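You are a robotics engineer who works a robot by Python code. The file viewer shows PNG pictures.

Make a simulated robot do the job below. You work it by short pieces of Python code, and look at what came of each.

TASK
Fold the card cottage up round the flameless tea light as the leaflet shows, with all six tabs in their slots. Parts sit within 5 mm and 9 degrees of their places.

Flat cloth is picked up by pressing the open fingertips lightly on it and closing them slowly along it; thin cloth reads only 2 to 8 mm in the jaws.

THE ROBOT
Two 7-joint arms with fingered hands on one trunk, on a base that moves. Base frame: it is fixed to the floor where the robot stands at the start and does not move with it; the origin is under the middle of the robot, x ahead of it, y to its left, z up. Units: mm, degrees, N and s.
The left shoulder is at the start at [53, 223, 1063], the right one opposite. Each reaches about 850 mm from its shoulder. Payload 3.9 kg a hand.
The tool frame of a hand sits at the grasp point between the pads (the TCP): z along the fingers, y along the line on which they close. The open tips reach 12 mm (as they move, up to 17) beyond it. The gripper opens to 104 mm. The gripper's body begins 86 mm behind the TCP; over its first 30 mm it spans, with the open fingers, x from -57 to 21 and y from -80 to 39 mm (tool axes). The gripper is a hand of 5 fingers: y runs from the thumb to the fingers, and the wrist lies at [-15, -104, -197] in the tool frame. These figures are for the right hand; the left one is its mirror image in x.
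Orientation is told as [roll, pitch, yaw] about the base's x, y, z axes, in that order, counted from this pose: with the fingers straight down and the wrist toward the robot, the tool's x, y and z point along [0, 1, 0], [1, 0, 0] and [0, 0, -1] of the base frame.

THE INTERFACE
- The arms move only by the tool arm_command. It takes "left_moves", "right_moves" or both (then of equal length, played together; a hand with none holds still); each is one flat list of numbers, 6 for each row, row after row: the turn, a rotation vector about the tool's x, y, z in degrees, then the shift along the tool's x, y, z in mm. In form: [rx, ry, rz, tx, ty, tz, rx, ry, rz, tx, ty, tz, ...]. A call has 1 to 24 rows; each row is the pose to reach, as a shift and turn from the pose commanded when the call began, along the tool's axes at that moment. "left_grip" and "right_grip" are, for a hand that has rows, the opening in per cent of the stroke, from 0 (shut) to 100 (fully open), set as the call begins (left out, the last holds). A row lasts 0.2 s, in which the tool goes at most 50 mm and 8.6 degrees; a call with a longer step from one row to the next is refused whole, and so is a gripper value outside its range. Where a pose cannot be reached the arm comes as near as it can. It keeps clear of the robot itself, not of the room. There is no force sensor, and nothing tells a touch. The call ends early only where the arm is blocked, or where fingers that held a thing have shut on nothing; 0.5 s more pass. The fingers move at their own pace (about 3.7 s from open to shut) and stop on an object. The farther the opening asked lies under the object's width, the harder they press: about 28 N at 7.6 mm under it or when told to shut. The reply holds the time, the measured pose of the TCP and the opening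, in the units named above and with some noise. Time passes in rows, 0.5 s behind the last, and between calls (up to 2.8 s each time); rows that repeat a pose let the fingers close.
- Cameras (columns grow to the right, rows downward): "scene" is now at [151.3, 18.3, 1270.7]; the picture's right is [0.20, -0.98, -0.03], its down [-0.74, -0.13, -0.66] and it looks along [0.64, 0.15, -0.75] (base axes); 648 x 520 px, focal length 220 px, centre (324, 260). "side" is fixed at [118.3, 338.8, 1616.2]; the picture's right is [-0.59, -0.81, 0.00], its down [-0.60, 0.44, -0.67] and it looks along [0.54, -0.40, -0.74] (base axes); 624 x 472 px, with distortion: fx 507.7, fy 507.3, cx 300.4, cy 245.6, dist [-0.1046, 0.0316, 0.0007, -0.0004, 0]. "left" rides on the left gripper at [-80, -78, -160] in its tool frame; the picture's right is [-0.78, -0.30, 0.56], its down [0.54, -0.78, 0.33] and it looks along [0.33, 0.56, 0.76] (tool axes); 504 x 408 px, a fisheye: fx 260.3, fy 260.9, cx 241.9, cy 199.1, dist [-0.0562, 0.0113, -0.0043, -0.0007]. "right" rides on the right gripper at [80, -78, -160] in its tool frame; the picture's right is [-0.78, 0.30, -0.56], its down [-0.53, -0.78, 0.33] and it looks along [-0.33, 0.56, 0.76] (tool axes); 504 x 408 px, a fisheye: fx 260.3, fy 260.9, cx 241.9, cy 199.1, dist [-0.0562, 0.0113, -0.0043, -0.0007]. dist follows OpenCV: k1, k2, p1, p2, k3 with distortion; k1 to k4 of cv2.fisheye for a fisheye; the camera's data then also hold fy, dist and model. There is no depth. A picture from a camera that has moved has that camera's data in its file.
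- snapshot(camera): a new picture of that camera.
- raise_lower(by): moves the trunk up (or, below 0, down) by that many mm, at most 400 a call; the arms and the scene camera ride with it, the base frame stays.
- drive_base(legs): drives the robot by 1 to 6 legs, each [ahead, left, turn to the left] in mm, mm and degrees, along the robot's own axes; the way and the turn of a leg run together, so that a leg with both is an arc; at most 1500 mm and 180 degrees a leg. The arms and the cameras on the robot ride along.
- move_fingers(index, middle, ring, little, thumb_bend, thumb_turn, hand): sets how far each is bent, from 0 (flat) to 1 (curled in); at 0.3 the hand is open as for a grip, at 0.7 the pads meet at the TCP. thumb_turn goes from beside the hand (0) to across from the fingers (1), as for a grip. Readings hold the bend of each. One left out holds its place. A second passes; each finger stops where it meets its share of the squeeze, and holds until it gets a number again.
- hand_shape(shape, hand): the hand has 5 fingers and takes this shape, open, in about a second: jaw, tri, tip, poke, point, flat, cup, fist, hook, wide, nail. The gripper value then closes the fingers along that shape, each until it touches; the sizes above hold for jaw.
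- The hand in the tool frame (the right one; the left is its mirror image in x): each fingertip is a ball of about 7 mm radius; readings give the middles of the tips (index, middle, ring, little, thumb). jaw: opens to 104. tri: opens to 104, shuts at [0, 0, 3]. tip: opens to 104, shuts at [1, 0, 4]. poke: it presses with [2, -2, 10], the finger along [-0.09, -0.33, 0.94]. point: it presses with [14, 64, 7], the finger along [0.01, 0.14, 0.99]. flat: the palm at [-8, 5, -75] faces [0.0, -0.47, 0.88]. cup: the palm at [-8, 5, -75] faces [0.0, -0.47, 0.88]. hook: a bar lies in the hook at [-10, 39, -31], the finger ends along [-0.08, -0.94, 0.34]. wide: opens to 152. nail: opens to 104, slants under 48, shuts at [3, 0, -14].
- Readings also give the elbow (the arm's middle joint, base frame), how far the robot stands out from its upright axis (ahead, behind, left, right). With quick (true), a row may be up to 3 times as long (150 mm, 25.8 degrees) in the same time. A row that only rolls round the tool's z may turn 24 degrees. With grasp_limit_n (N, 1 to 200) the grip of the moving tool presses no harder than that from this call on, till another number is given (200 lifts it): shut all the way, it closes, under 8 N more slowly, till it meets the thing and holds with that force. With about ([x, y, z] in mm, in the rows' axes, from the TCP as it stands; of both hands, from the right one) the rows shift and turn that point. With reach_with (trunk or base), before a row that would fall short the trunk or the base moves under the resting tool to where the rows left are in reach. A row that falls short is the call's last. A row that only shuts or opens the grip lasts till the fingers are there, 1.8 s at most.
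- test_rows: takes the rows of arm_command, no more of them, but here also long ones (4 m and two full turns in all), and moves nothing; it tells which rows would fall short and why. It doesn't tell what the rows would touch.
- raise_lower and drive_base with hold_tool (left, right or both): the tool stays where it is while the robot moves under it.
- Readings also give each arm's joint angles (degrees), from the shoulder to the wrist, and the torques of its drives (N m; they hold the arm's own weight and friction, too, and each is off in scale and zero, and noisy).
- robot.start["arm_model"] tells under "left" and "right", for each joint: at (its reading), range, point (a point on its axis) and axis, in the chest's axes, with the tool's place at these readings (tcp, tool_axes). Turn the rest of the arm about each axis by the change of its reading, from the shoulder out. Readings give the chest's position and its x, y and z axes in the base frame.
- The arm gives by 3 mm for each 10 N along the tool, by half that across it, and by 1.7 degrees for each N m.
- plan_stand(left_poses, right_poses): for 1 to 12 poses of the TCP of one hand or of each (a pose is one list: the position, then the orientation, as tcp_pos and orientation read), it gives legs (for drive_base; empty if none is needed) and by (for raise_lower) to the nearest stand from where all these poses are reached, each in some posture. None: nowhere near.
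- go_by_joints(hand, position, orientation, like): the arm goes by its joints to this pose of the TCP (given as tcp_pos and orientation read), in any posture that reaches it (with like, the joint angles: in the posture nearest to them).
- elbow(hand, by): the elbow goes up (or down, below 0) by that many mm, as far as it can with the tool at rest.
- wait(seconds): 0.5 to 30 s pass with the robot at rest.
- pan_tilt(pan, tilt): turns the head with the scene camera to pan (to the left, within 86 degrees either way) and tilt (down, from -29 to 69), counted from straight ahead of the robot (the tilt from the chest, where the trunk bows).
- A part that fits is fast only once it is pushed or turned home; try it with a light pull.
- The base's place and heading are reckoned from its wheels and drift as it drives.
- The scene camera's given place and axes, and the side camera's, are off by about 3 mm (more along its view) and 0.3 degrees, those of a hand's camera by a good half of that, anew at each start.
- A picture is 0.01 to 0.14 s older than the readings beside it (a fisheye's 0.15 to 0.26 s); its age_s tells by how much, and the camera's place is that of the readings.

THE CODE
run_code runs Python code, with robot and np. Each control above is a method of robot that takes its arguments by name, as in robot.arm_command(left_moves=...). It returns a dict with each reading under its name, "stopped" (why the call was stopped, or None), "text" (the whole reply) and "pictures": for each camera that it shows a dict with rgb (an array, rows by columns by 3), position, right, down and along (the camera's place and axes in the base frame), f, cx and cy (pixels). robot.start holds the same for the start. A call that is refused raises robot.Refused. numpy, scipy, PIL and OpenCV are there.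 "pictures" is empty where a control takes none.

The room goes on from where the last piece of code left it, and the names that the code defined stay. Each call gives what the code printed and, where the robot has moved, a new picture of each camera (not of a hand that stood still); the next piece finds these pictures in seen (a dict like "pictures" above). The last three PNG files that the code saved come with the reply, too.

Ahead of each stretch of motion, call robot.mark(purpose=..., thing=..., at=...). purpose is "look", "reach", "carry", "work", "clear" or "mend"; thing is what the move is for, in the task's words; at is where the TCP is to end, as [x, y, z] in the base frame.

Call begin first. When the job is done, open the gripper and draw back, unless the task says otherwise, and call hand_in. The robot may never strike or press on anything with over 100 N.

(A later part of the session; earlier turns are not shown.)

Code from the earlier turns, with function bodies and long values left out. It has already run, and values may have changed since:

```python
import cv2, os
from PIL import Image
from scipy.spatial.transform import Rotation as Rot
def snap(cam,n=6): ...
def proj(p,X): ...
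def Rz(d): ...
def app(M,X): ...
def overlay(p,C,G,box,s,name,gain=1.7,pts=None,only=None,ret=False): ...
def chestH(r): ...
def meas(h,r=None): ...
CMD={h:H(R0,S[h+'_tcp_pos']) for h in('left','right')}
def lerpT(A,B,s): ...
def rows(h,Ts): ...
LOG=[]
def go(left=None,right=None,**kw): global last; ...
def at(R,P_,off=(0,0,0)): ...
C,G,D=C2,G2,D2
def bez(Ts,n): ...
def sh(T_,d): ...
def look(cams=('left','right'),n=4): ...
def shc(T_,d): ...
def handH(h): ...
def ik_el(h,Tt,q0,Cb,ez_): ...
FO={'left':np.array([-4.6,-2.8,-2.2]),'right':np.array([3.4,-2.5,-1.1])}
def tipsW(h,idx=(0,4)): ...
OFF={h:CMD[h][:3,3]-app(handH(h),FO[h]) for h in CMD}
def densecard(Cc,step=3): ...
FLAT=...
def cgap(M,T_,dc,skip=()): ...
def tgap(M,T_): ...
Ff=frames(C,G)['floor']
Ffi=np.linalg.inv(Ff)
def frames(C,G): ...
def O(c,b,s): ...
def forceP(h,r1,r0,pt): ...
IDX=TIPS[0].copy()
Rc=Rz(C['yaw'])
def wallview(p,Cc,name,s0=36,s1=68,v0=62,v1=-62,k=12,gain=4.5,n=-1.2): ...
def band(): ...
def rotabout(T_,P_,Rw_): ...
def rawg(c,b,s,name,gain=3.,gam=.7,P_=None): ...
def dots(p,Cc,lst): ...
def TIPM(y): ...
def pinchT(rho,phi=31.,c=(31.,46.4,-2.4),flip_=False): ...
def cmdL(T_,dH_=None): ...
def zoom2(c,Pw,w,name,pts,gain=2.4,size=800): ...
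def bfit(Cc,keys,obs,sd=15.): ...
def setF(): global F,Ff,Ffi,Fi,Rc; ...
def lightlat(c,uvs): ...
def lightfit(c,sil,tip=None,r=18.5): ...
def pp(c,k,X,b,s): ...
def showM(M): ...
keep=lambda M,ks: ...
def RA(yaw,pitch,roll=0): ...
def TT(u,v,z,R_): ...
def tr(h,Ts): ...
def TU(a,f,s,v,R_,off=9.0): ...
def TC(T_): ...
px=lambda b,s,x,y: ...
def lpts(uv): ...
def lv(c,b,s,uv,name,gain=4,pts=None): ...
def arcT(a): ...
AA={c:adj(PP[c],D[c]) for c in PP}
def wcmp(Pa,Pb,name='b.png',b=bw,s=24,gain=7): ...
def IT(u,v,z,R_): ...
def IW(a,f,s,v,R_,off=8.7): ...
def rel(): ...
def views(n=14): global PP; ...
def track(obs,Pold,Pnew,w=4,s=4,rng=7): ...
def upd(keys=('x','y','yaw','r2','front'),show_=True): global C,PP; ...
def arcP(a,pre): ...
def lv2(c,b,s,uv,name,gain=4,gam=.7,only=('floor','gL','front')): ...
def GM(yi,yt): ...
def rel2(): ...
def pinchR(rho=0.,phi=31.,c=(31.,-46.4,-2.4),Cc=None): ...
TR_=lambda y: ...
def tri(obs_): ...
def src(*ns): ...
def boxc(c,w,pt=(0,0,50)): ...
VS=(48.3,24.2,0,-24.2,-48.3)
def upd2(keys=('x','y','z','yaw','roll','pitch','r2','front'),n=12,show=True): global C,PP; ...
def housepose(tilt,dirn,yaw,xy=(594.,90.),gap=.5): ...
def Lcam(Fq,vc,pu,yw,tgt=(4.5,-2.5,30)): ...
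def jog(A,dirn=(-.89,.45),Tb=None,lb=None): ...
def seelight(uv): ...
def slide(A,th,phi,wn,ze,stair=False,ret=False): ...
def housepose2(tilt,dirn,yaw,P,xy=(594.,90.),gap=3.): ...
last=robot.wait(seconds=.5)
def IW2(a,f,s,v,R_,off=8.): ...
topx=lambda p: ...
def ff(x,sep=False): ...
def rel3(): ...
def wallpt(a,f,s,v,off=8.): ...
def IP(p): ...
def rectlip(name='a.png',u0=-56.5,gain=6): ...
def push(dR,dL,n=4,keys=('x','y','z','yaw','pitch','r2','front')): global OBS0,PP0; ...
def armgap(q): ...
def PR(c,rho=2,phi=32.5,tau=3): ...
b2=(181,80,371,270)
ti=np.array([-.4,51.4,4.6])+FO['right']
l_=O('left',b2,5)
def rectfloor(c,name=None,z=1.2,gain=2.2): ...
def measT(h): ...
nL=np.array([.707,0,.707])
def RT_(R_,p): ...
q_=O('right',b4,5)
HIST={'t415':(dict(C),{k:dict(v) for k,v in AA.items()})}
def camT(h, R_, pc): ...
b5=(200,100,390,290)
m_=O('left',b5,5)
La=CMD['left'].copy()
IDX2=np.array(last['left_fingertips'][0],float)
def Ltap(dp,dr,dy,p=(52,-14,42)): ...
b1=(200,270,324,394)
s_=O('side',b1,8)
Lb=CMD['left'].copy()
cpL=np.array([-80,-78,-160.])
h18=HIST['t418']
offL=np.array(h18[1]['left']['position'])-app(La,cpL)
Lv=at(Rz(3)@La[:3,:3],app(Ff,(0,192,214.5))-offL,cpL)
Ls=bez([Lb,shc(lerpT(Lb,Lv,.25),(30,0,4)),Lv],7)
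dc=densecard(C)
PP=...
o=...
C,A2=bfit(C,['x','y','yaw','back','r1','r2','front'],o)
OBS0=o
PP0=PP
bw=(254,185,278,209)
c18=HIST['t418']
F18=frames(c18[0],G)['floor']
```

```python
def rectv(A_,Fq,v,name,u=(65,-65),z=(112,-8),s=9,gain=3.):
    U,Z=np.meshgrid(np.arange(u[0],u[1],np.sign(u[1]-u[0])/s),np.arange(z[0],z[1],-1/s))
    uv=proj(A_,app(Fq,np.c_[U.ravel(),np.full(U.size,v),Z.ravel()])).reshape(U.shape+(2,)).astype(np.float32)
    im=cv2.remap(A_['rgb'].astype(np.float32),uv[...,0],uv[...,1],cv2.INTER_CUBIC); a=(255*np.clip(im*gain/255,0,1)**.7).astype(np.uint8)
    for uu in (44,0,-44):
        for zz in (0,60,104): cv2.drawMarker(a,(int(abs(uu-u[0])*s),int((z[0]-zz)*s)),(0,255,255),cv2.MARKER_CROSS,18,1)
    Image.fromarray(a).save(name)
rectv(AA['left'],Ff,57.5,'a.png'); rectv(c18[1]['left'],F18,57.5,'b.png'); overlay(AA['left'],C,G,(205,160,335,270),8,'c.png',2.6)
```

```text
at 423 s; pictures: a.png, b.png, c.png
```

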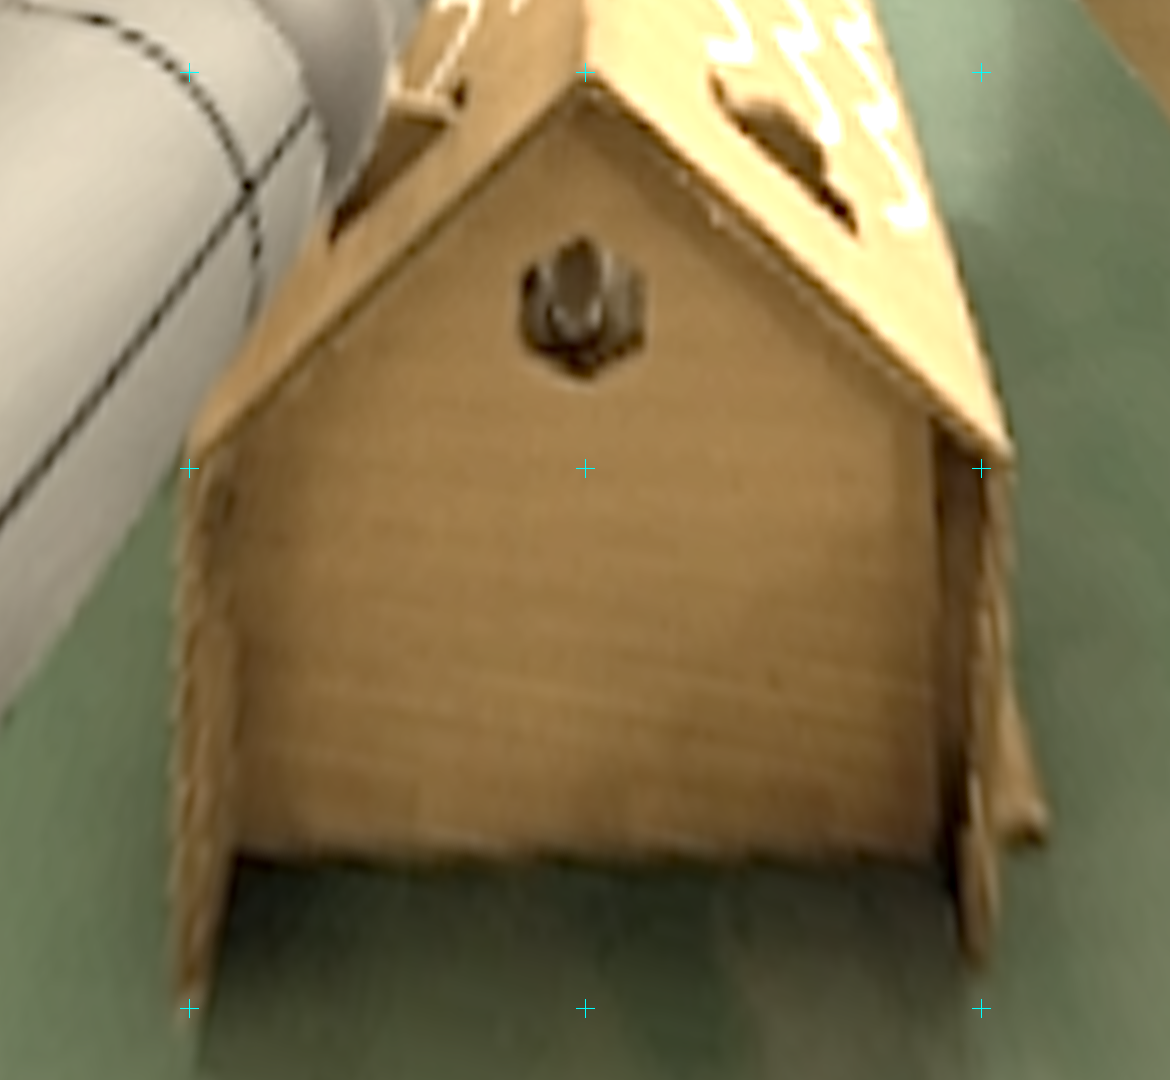

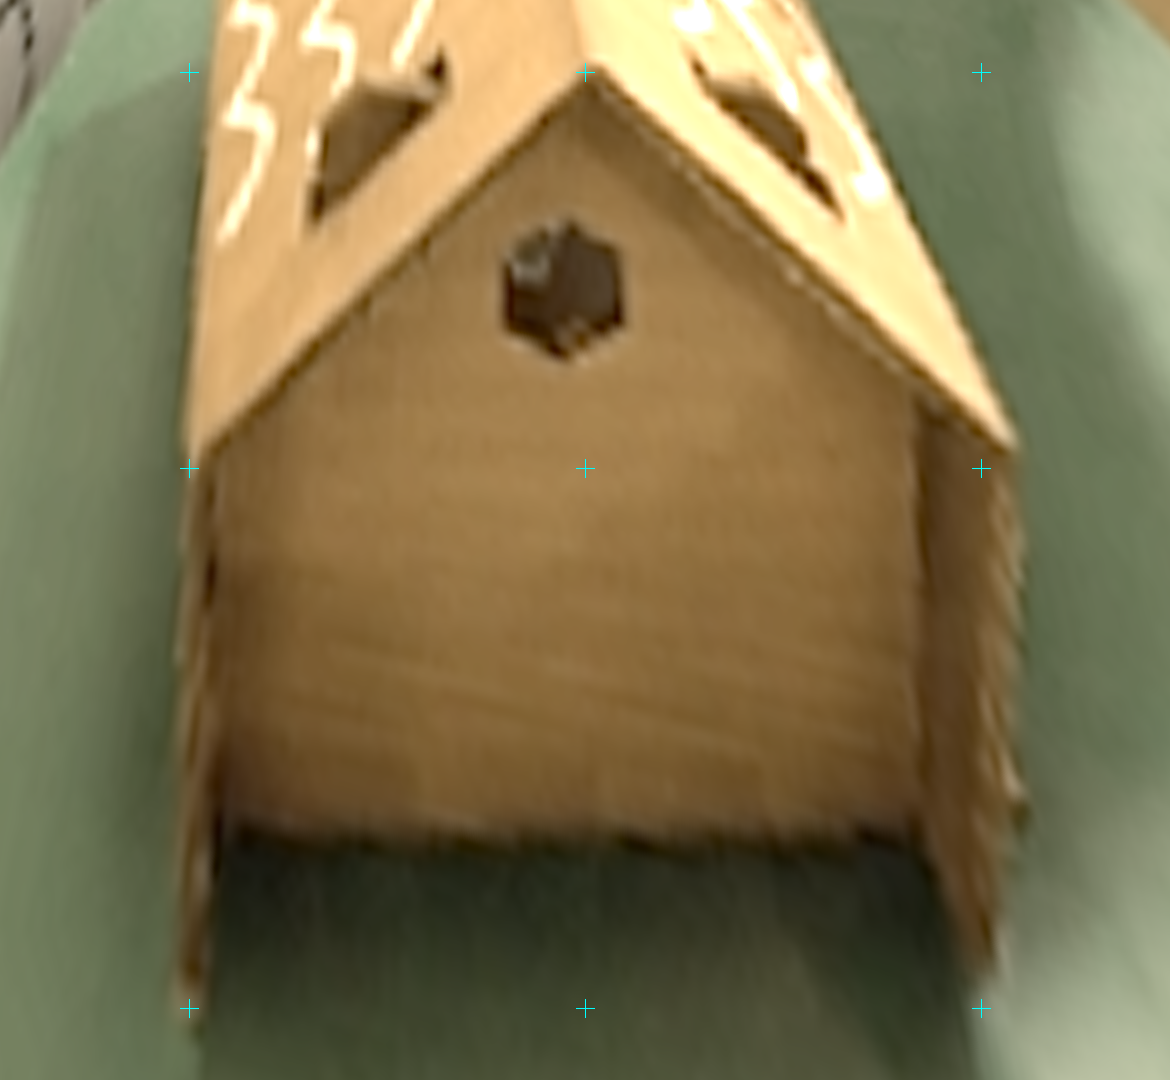

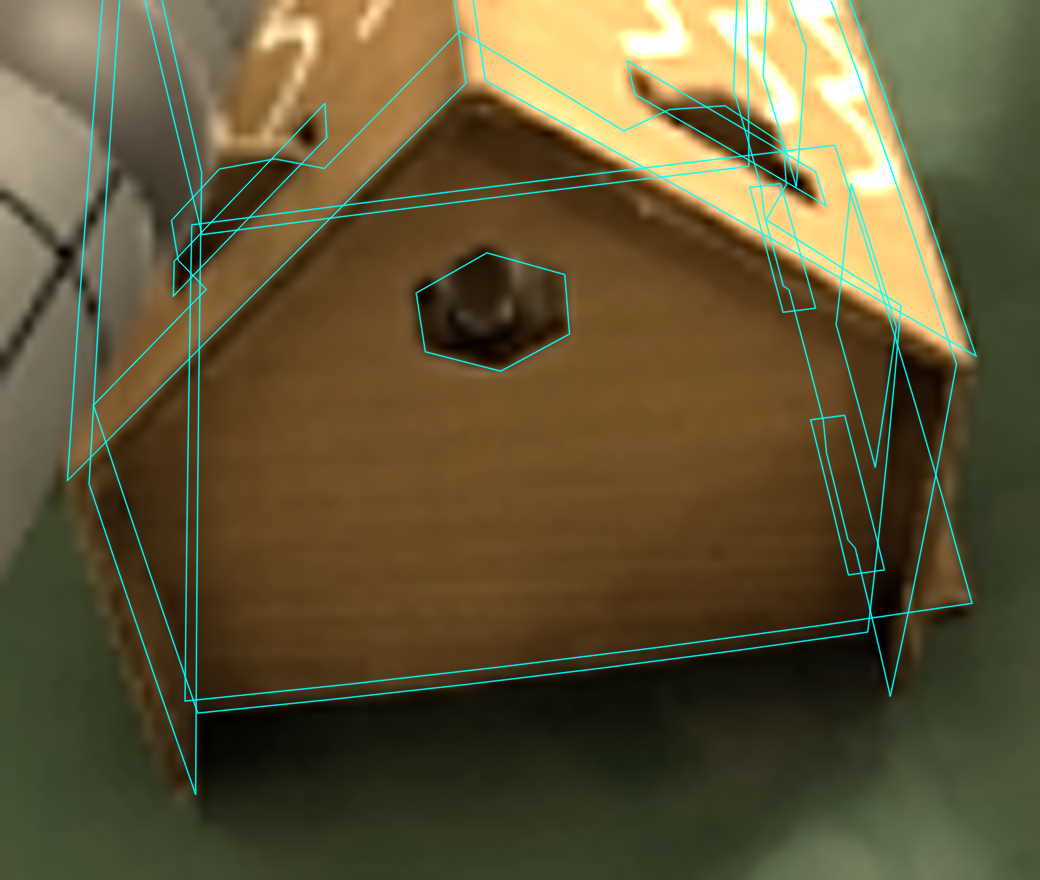

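```python
Fr=frames(C,G); Ra,La=CMD['right'].copy(),CMD['left'].copy(); dc=densecard(C)
HIST['t423']=(dict(C),{k:dict(v) for k,v in AA.items()})
fP=np.array([np.cos(np.radians(54)),0,-np.sin(np.radians(54))])
def Rpress(roll,ay=.14):
    a=np.array([-.03,ay,.99]); a/=np.linalg.norm(a); y=np.array([0,1.,0]); y-=a*(a@y); y/=np.linalg.norm(y); A=np.c_[np.cross(y,a),y,a]
    v=Rot.from_rotvec(fP*np.radians(roll)).apply([0,1,0]); B=np.c_[np.cross(v,fP),v,fP]
    return Rc@B@A.T
dR_=(handH('right')-measT('right'))[:3,3]; dL_=(handH('left')-measT('left'))[:3,3]; print(dR_.round(1),dL_.round(1))
ti3=np.array(last['right_fingertips'][0],float)
for roll in (-15,0,15):
    Rh=sh(at(Rpress(roll),app(Fr['r2'],[50,1,-10.5]),ti3+FO['right']),-dR_)
    Rs=bez([Ra,shc(lerpT(Ra,Rh,.6),(-6,0,12)),Rh],6)
    r=robot.test_rows(right_moves=rows('right',Rs+[shc(Rh,fP*28)]))
    print(roll,np.degrees(Rot.from_matrix(Rh[:3,:3]@Ra[:3,:3].T).magnitude()).round(),r['text'][:60].replace('\n',' '),app(Rh,[-15,-104,-197]).round(0),[cgap(TR_(50),T_,dc)[:2] for T_ in Rs])
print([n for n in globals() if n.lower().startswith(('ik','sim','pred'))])
```

```text
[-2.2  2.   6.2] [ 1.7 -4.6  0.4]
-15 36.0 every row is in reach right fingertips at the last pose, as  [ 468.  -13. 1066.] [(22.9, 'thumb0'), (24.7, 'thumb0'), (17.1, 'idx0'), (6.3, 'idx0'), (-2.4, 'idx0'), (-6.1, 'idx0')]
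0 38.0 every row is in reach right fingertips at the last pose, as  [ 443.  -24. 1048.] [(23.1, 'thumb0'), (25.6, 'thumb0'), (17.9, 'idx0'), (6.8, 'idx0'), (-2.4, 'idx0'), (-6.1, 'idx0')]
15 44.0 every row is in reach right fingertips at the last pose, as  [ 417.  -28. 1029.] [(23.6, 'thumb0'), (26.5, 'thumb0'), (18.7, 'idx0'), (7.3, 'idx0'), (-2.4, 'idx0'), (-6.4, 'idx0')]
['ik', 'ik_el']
at 423 s; pictures: scene, side
```

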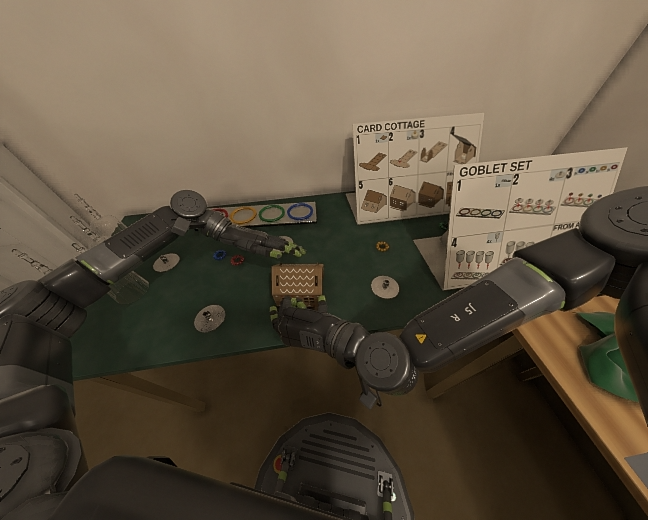

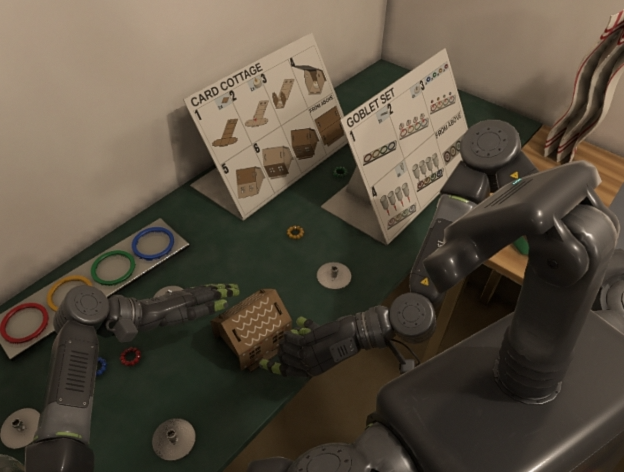

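```python
r15=[l for l,_ in LOG if abs(l['time']-415)<.2][0] if 'time' in LOG[-1][0] else LOG[-4][0]
F15=frames(HIST['t415'][0],G)
cR15=app(np.linalg.inv(F15['r2'])@meas('right',r15),r15['right_fingertips'][0]); cL15=app(np.linalg.inv(F15['r1'])@meas('left',r15),r15['left_fingertips'][0])
print(r15['right_tcp_pos'],cR15.round(1),'true (47.1,4.3)',cL15.round(1),'true (37.6,.5)')
```

```text
[594.4, 50.6, 851.2] [47.6  4.4 -0.9] true (47.1,4.3) [31.9  0.1 -6.5] true (37.6,.5)
at 423 s; pictures: none, as the robot has not moved
```

```python
Rh=at(Rpress(-8),app(Fr['r2'],[50.5,1,-7]),ti3)
Lh=at(La[:3,:3],app(Fr['r1'],[32,3,-11.5]),IDX2)
Rs=bez([Ra,shc(lerpT(Ra,Rh,.6),(-6,0,12)),Rh],7); Ls=bez([La,Lh],7)
q,e=ik_el('right',Rh,np.array(last['right_joint angles'],float),chestH(last),1150); print(q.round(),e)
for c_,a in ((2,0),(4,0),(4.5,.12),(4.5,.32),(4.5,.58),(4.5,.82),(4.5,.96),(4.5,1)):
    Rs.append(shc(Rh,fP*c_+a*(fP*18+[0,-5,0]))); Ls.append(shc(Lh,-nL*c_+a*np.array([-14,-3,-20.])))
robot.mark(purpose='work',thing='press roof 2 and the front wall home',at=Rs[-1][:3,3].round(1).tolist())
r_23=last
go(left=Ls,right=Rs)
PP=look(('left','right','side'),40)
print('F R',forceP('right',last,r_23,ti)[0],'L',forceP('left',last,r_23,IDX)[0])
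rawg('side',b1,8,'a.png',gain=1.7,gam=.8); rawg('left',b2,5,'b.png',gain=2.4,gam=.7); b6=(110,90,310,290); rawg('right',b6,5,'c.png',gain=3,gam=.7)
```

```text
[ 115.   13. -106.  118.   61.  -48.    5.] 4.2227520713410366e-13
t 426.4 stopped None
left tcp [573.0, 190.9, 819.5] [-30.3, -13.1, -70.1] err [ 2.6  -1.53 10.54 -2.08 -0.4   2.31] open 0.3
   q [58.9, 66.3, -57.2, 94.6, 131.1, -69.0, -44.4] tau [6.2, 4.51, 0.31, 5.88, -0.65, -2.94, -0.57]
   bend [0.0, 0.0, 0.0, 0.0, 0.71, 0.0] tips [[-11.2, 102.0, -31.2], [11.3, 109.5, -24.0], [33.1, 97.9, -24.4], [54.6, 74.8, -36.5], [-39.7, 55.9, -47.3]]
right tcp [553.8, 55.0, 865.7] [-35.0, 8.9, 96.1] err [-6.61  2.52 10.65  2.32 -0.12  1.53] open 93.6
   q [124.1, 10.9, -116.3, 118.0, 57.7, -34.0, 13.2] tau [6.01, 0.07, -1.24, -4.67, -0.45, -2.1, 0.03]
   bend [0.35, 0.93, 0.95, 0.96, 0.35, 0.98] tips [[-1.3, 49.0, 5.0], [-9.2, -5.1, -46.8], [-24.8, -7.0, -55.7], [-36.3, -8.0, -62.5], [0.2, -51.9, 3.1]]
F R [-13.1  -6.3  20.7] L [10.9  3.6 10.9]
at 426 s; pictures: scene, right, left, side, a.png, b.png, c.png
```

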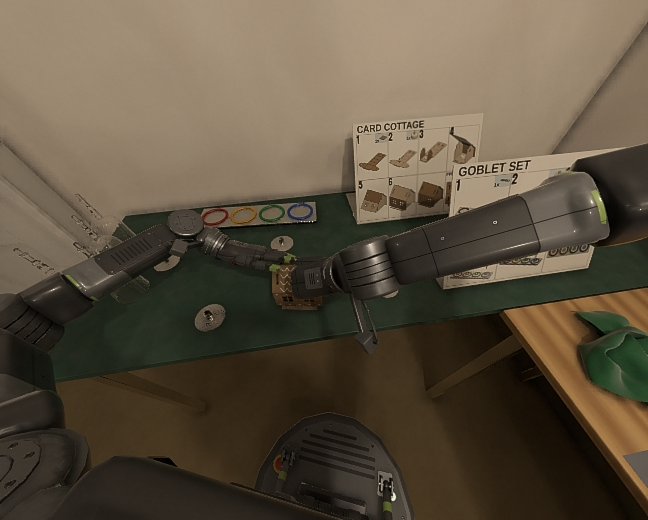

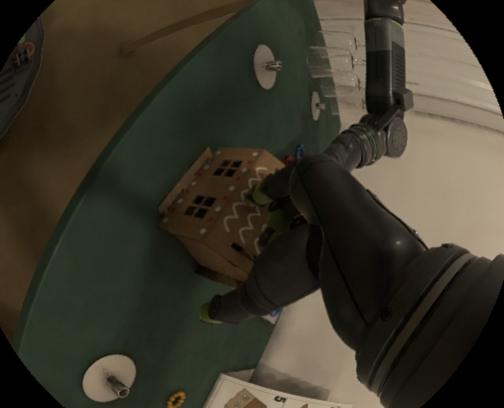

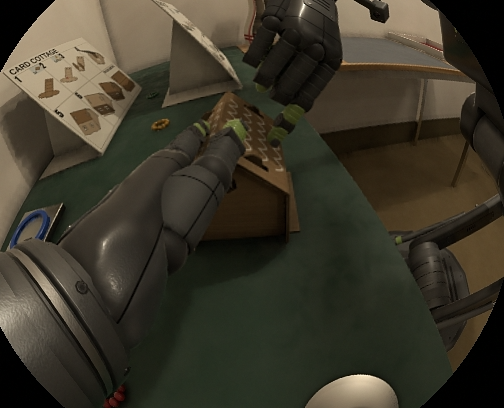

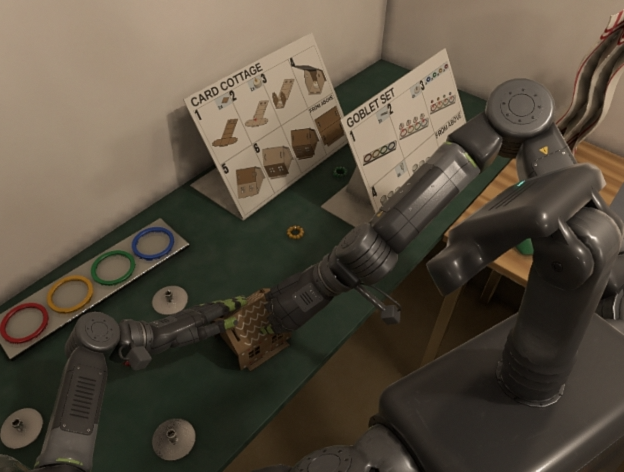

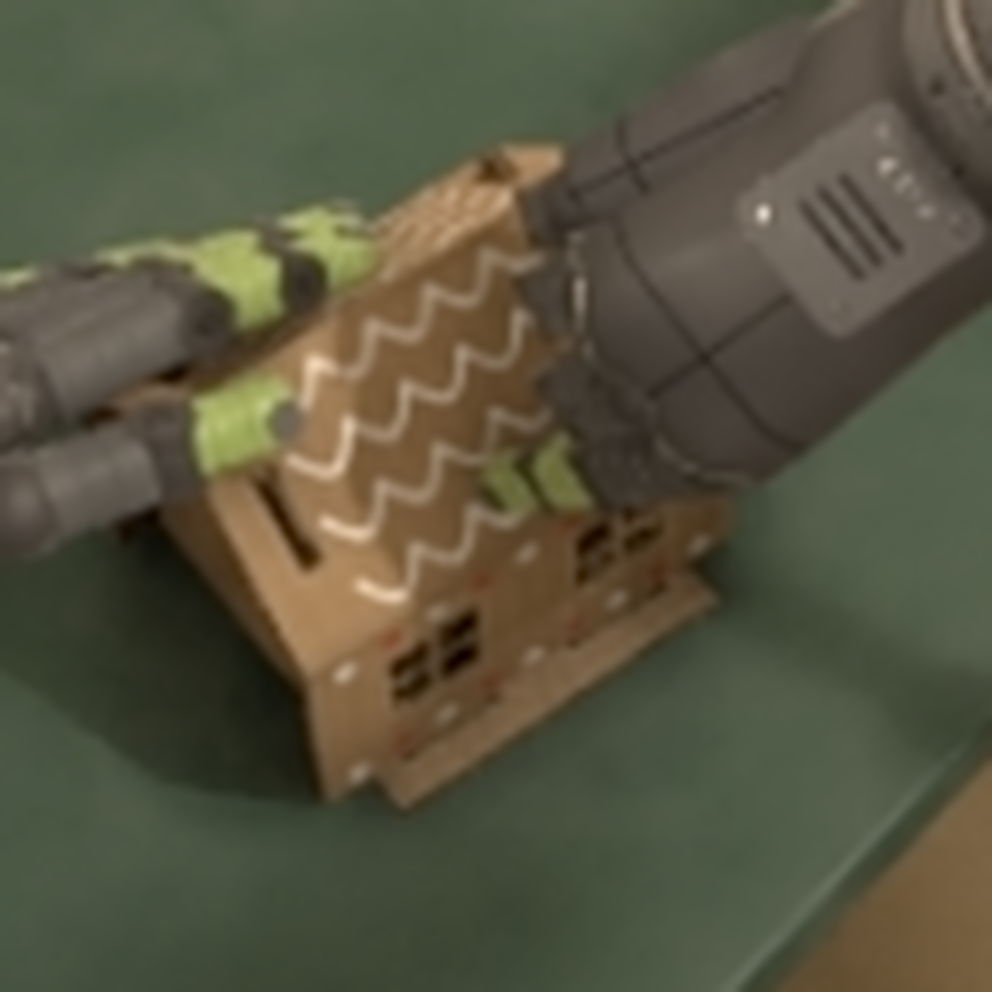

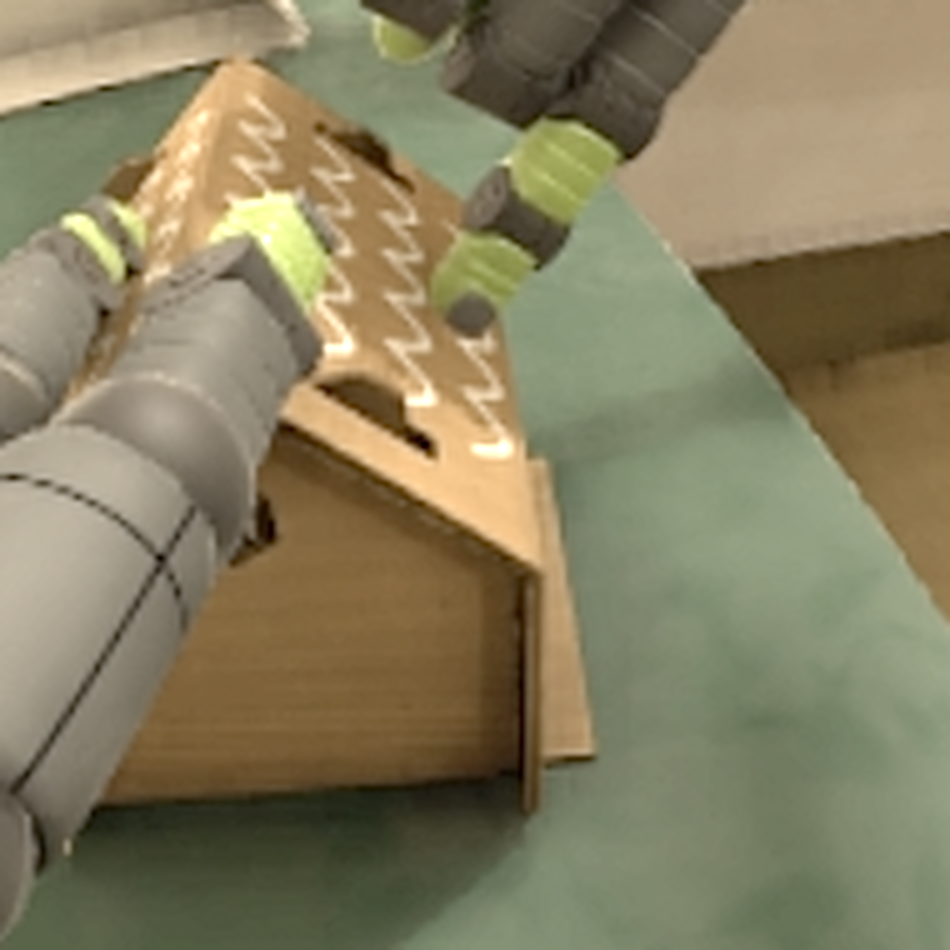

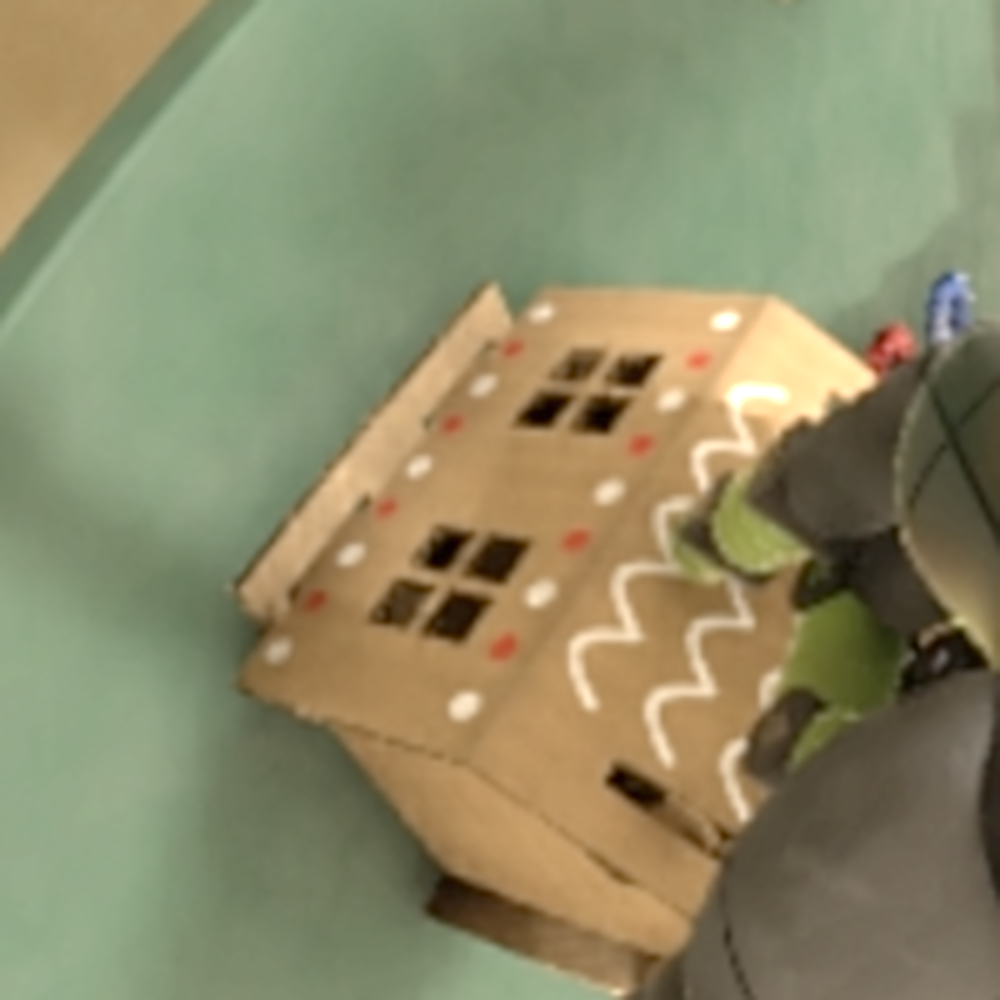

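```python
w_=O('right',b6,5)
o=[s_('front',[6.7,v,-1.2],*p) for v,p in zip(VS,[(345,672),(437,611),(526,552)])]+[s_('front',[52.8,v,-1.2],*p) for v,p in zip(VS,[(360,772),(447,713),(534,654),(617,597),(701,542)])]
o+=[s_('floor',[-56.5,44.2,1.2],403,810),s_('floor',[-56.5,-44.2,1.2],723,597)]
o+=[w_('front',[52.8,v,-1.2],*p) for v,p in zip(VS,[(541,312),(483,384),(419,465),(351,553),(278,650)])]
o+=[w_('front',[6.7,v,-1.2],*p) for v,p in zip(VS,[(725,320),(671,400),(609,491),(541,593),(464,706)])]+[w_('back',[0,-57.5,0],424,912),w_('floor',[-56.5,44.2,1.2],498,281),w_('floor',[-56.5,-44.2,1.2],233,589)]
o+=[l_('front',[58.6,57.5,0],531,812),l_('r2',[62.3,57.5,0],537,573),l_('floor',[-56.5,44.2,1.2],597,754),l_('floor',[-56.5,-44.2,1.2],549,460),l_('r2',[0,-57.5,-1.2],239,54)]
C,A2=bfit(dict(C,back=90.,r1=44.8),['x','y','yaw','r2','front'],o); setF(); AA.update(A2); OBS0=o; PP0=PP
rel3(); print(app(np.linalg.inv(frames(C,G)['r2']),tipsW('right',(0,))).round(1))
rawg('right',(150,140,230,236),12,'c.png',gain=3.,gam=.7); rectv(AA['left'],Ff,57.5,'b.png'); vs,us,im=rectfloor('right','a.png',gain=3.)
```

```text
{'x': 588.7, 'y': 107.2, 'yaw': 2.5, 'r2': 89.1, 'front': 47.5} [ 0.  -0.3 -0.1 -0.2 -0.1 -0.2  0.  -0.2  0.1 -0.1 -0.1 -0.   0.1  0.  -0.2 -0.   0.6  0.3 -0.7  0.5  0.3 -0.   0.2  0.   0.1  0.  -0.1  0.2 -0.   0.1  0.3
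  0.2  0.1  0.2  0.2  0.1 -0.   0.2  0.4  0.1 -0.3  0.1 -1.9 -0.4  0.4 -1.   0.6  0.1 -0.5 -0.1  0.1 -0.2 -0.2  0.3  0.2 -0.1]
R idx on wall [-11.5  -2.1   5.2] floor [-39.9  -2.1  72.6] cmd [-32.9  -6.4  55.5] | L [[41.5, -2.0, -5.3], [17.6, -8.1, -7.5], [75.5, 42.1, 4.6]]
tab tip [-42.1   0.   -0.5] F R [-13.1  -5.6  19.6] L [10.8  3.2 10.6]
[[50.7 -2.1 -5. ]]
at 426 s; pictures: c.png, b.png, a.png
```

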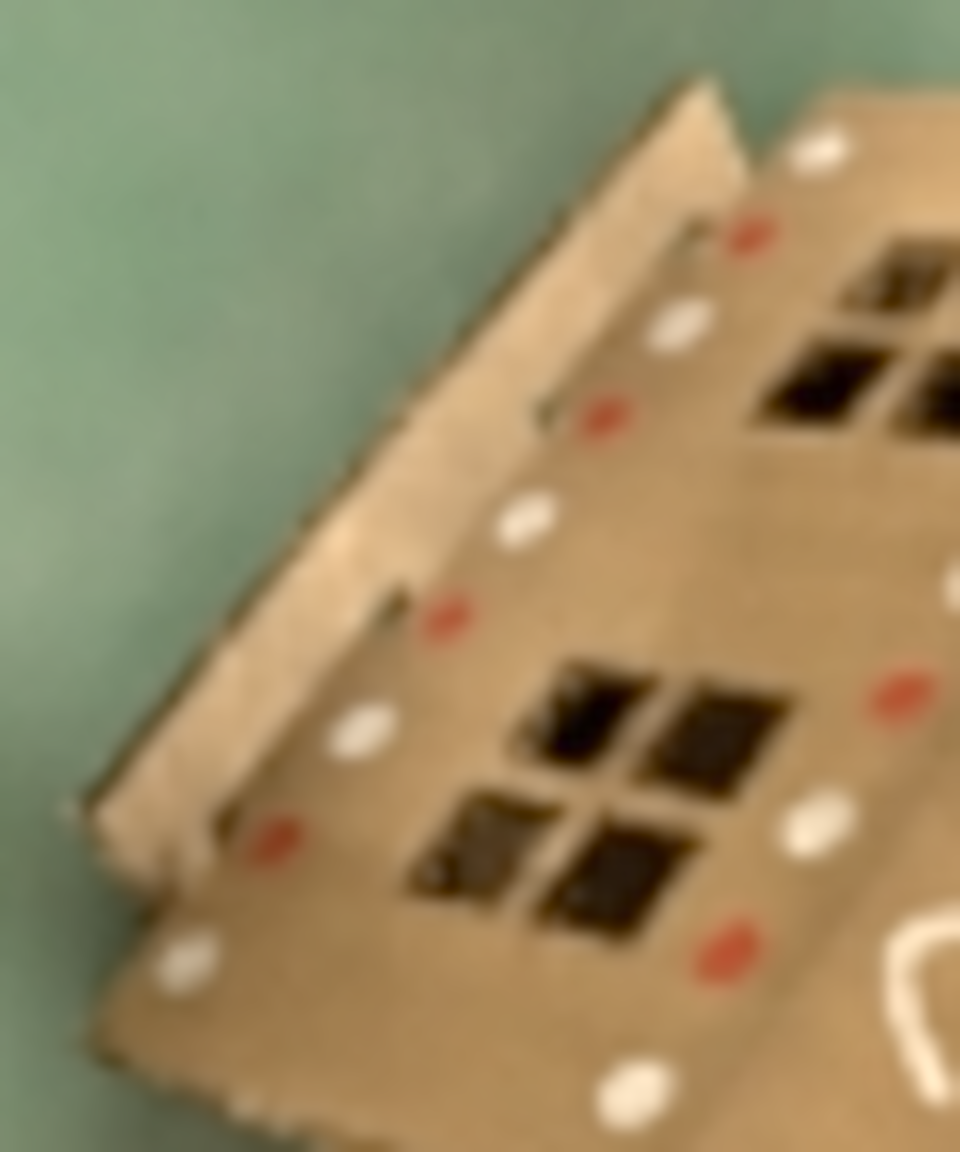

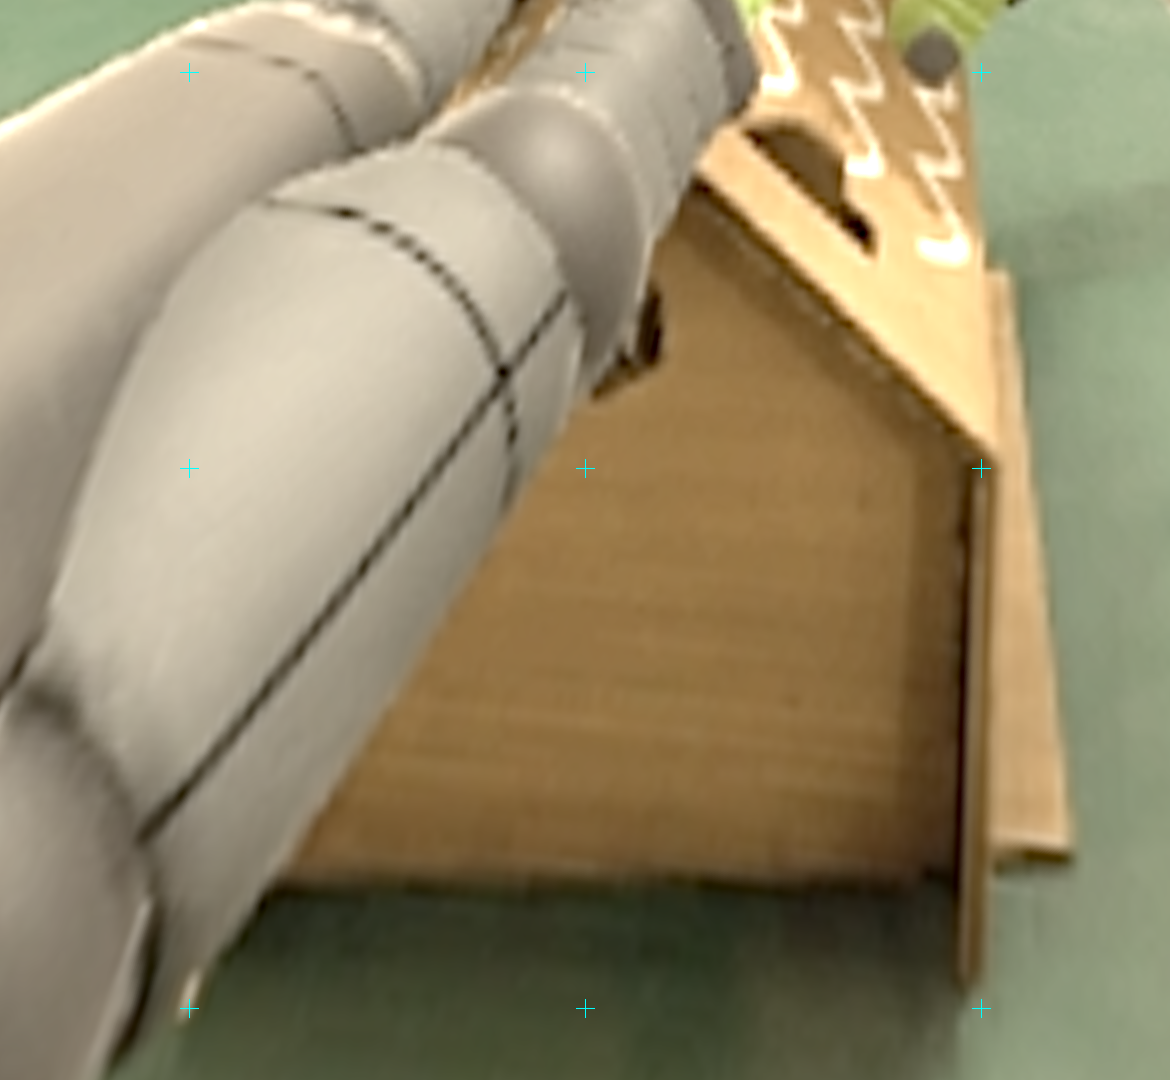

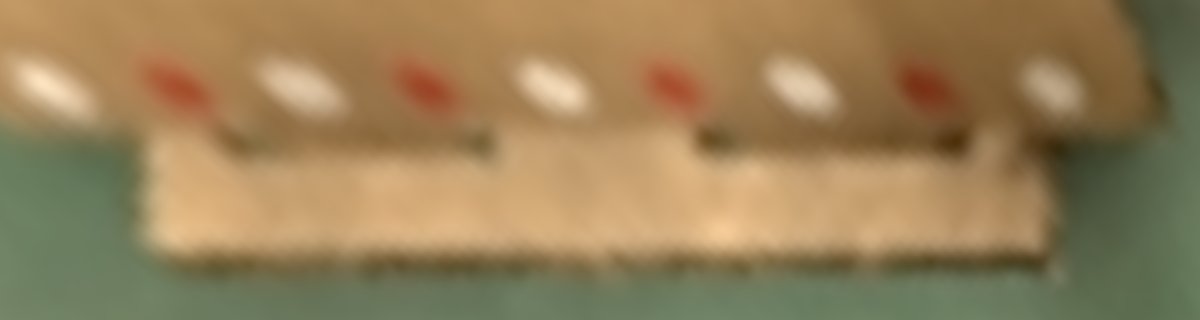

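```python
Ra,La=CMD['right'].copy(),CMD['left'].copy()
Rs=[shc(Ra,a*(fP*6.5+[0,-2.5,0])) for a in (.25,.65,1,1)]; Ls=[shc(La,a*np.array([-3,-.5,-3.])) for a in (.25,.65,1,1)]
robot.mark(purpose='work',thing='press roof 2 and the front wall home',at=Rs[-1][:3,3].round(1).tolist())
go(left=Ls,right=Rs)
upd2(('x','y','yaw','r2','front'),n=40,show=False); rel3(); print(app(np.linalg.inv(frames(C,G)['r2']),tipsW('right',(0,))).round(1))
rectv(AA['left'],Ff,57.5,'b.png'); vs,us,im=rectfloor('right','a.png',gain=3.)
```

```text
t 427.7 stopped None
left tcp [573.3, 188.5, 822.1] [-30.4, -13.9, -68.8] err [ 5.87 -3.3  16.14 -2.87 -0.59  3.59] open 0.3
   q [58.2, 66.8, -56.8, 95.1, 131.9, -67.7, -44.4] tau [1.48, 5.68, -3.29, 7.29, -1.96, -5.04, -0.89]
   bend [0.0, 0.0, 0.0, 0.0, 0.71, 0.0] tips [[-11.0, 98.7, -29.1], [10.4, 106.8, -19.8], [33.1, 97.9, -24.4], [54.6, 74.8, -36.5], [-39.7, 55.9, -47.3]]
right tcp [554.4, 51.8, 863.3] [-35.3, 8.0, 96.6] err [-9.94  1.65 13.5   3.25 -0.31  2.08] open 93.6
   q [123.2, 12.0, -116.5, 118.0, 56.5, -32.9, 12.8] tau [4.28, -0.85, -2.68, -5.36, -0.41, -2.45, -0.02]
   bend [0.33, 0.93, 0.95, 0.96, 0.35, 0.98] tips [[-1.1, 54.2, 4.1], [-9.2, -5.1, -46.8], [-24.8, -7.0, -55.7], [-36.3, -8.0, -62.5], [0.2, -51.9, 3.1]]
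27 pts, max 1.9 {'x': 588.7, 'y': 106.9, 'yaw': 2.3, 'r2': 90.1, 'front': 46.0}
R idx on wall [-11.4   0.7   4.1] floor [-40.    0.7  71.7] cmd [-29.   -8.7  50.2] | L [[41.4, -0.9, -6.6], [17.8, -8.2, -7.0], [76.4, 40.3, 1.5]]
tab tip [-41.8  -0.   -1.3] F R [-16.2  -8.7  25.5] L [17.3  0.9 16.5]
[[51.4  0.7 -5.3]]
at 428 s; pictures: scene, right, side, b.png, a.png
```

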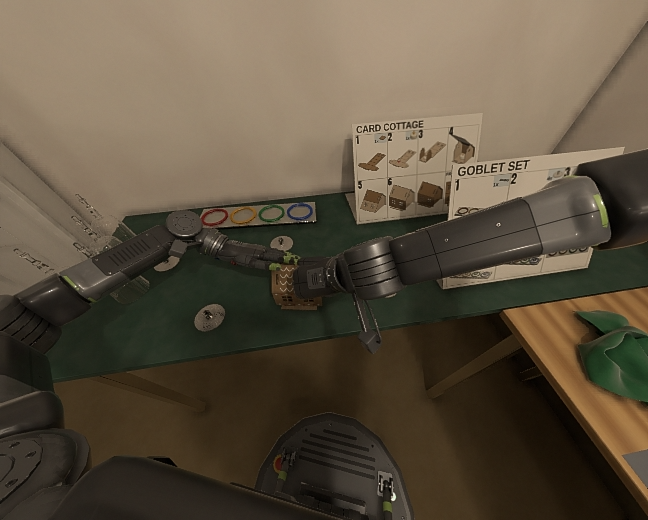

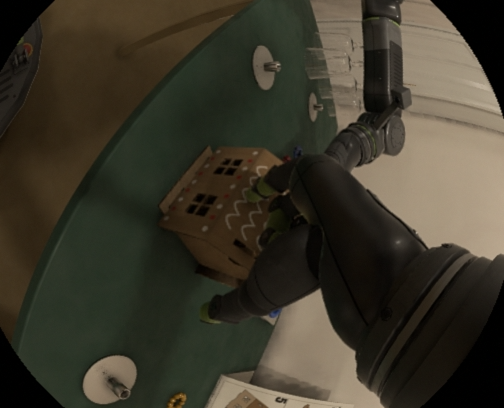

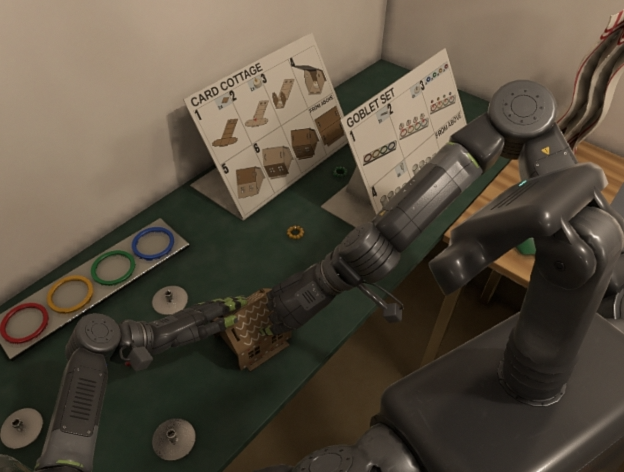

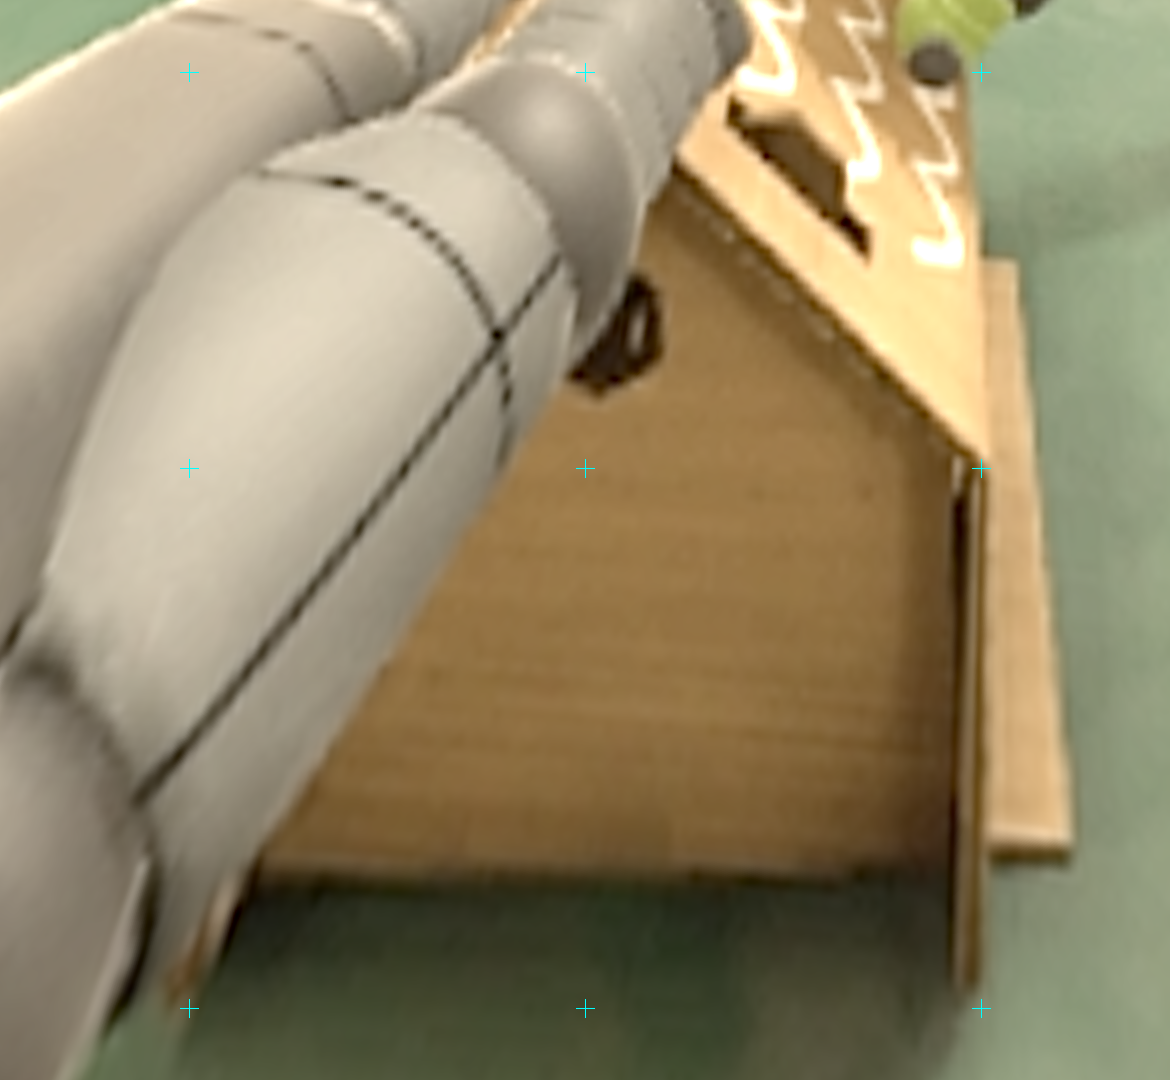

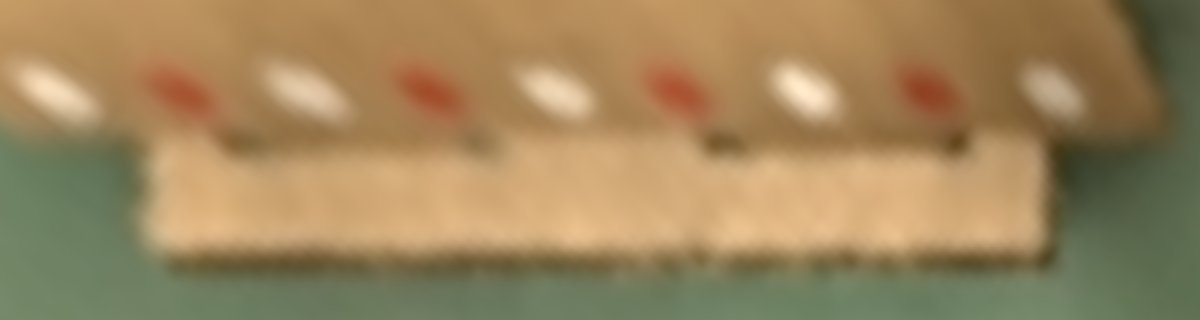

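```python
Ra,La=CMD['right'].copy(),CMD['left'].copy()
MR,ML=measT('right'),measT('left')
zR=Rc.T@(app(MR,last['right_fingertips'][0])-app(Ra,ti3)); zL=Rc.T@(app(ML,last['left_fingertips'][0])-app(La,IDX2)); print(zR.round(1),zL.round(1))
dRu=zR-2.5*fP; dLu=zL+1.5*nL
Rs=[];Ls=[]
for a,c_,h_ in ((.08,0,0),(.26,0,0),(.5,0,0),(.72,0,0),(.88,0,.2),(.98,0,.6),(1,1.5,1.5),(1,4,3),(1,8,5)):
    Rs.append(shc(Ra,dRu*a-fP*c_+[-h_,0,0])); Ls.append(shc(La,dLu*a+nL*c_*1.2+[h_,0,0]))
Rf=shc(Rs[-1],(-28,-6,32)); Lf=Lv
print(Rc.T@(Lf-Ls[-1])[:3,3])
Lf=shc(Lv,(0,10,10))
Rs+=bez([Rs[-1],Rf],4); Ls+=bez([Ls[-1],Lf],4)
robot.mark(purpose='clear',thing='card cottage',at=Rf[:3,3].round(1).tolist())
go(left=Ls+[Lf],right=Rs+[Rf])
PP=look(('left',),200); PP.update(look(('right','side'),40))
rawg('side',b1,8,'a.png',gain=1.7,gam=.8); rawg('left',b5,5,'b.png',gain=2.4,gam=.7); rawg('right',b6,5,'c.png',gain=3,gam=.7)
```

```text
[-11.2   6.1  16. ] [13.1  0.1 25.5]
[10.22  1.7  -1.49]
t 430.9 stopped None
left tcp [601.0, 203.7, 850.8] [-30.0, -11.1, -72.6] err [-2.13 -1.39  2.98 -0.1  -0.03 -0.12] open 0.3
   q [65.4, 62.5, -55.9, 88.0, 129.0, -78.4, -41.5] tau [13.91, 5.75, 6.62, 1.85, 1.05, 0.22, -0.07]
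   bend [0.0, 0.0, 0.0, 0.0, 0.71, 0.0] tips [[-11.6, 96.0, -24.1], [11.1, 106.2, -19.2], [33.1, 97.9, -24.4], [54.6, 74.8, -36.5], [-39.7, 55.9, -47.3]]
right tcp [515.5, 46.0, 906.8] [-34.9, 11.2, 94.4] err [ 1.52 -2.24  0.5   0.02 -0.23 -0.18] open 90.5
   q [132.0, 11.7, -112.1, 125.4, 64.9, -39.5, 16.2] tau [10.16, 1.19, 5.05, -1.8, -0.53, 0.27, 0.21]
   bend [0.35, 0.93, 0.95, 0.96, 0.35, 0.98] tips [[-0.1, 51.3, 3.8], [-9.2, -5.1, -46.8], [-24.8, -7.0, -55.7], [-36.3, -8.0, -62.5], [0.2, -51.9, 3.1]]
at 431 s; pictures: scene, right, left, side, a.png, b.png, c.png
```

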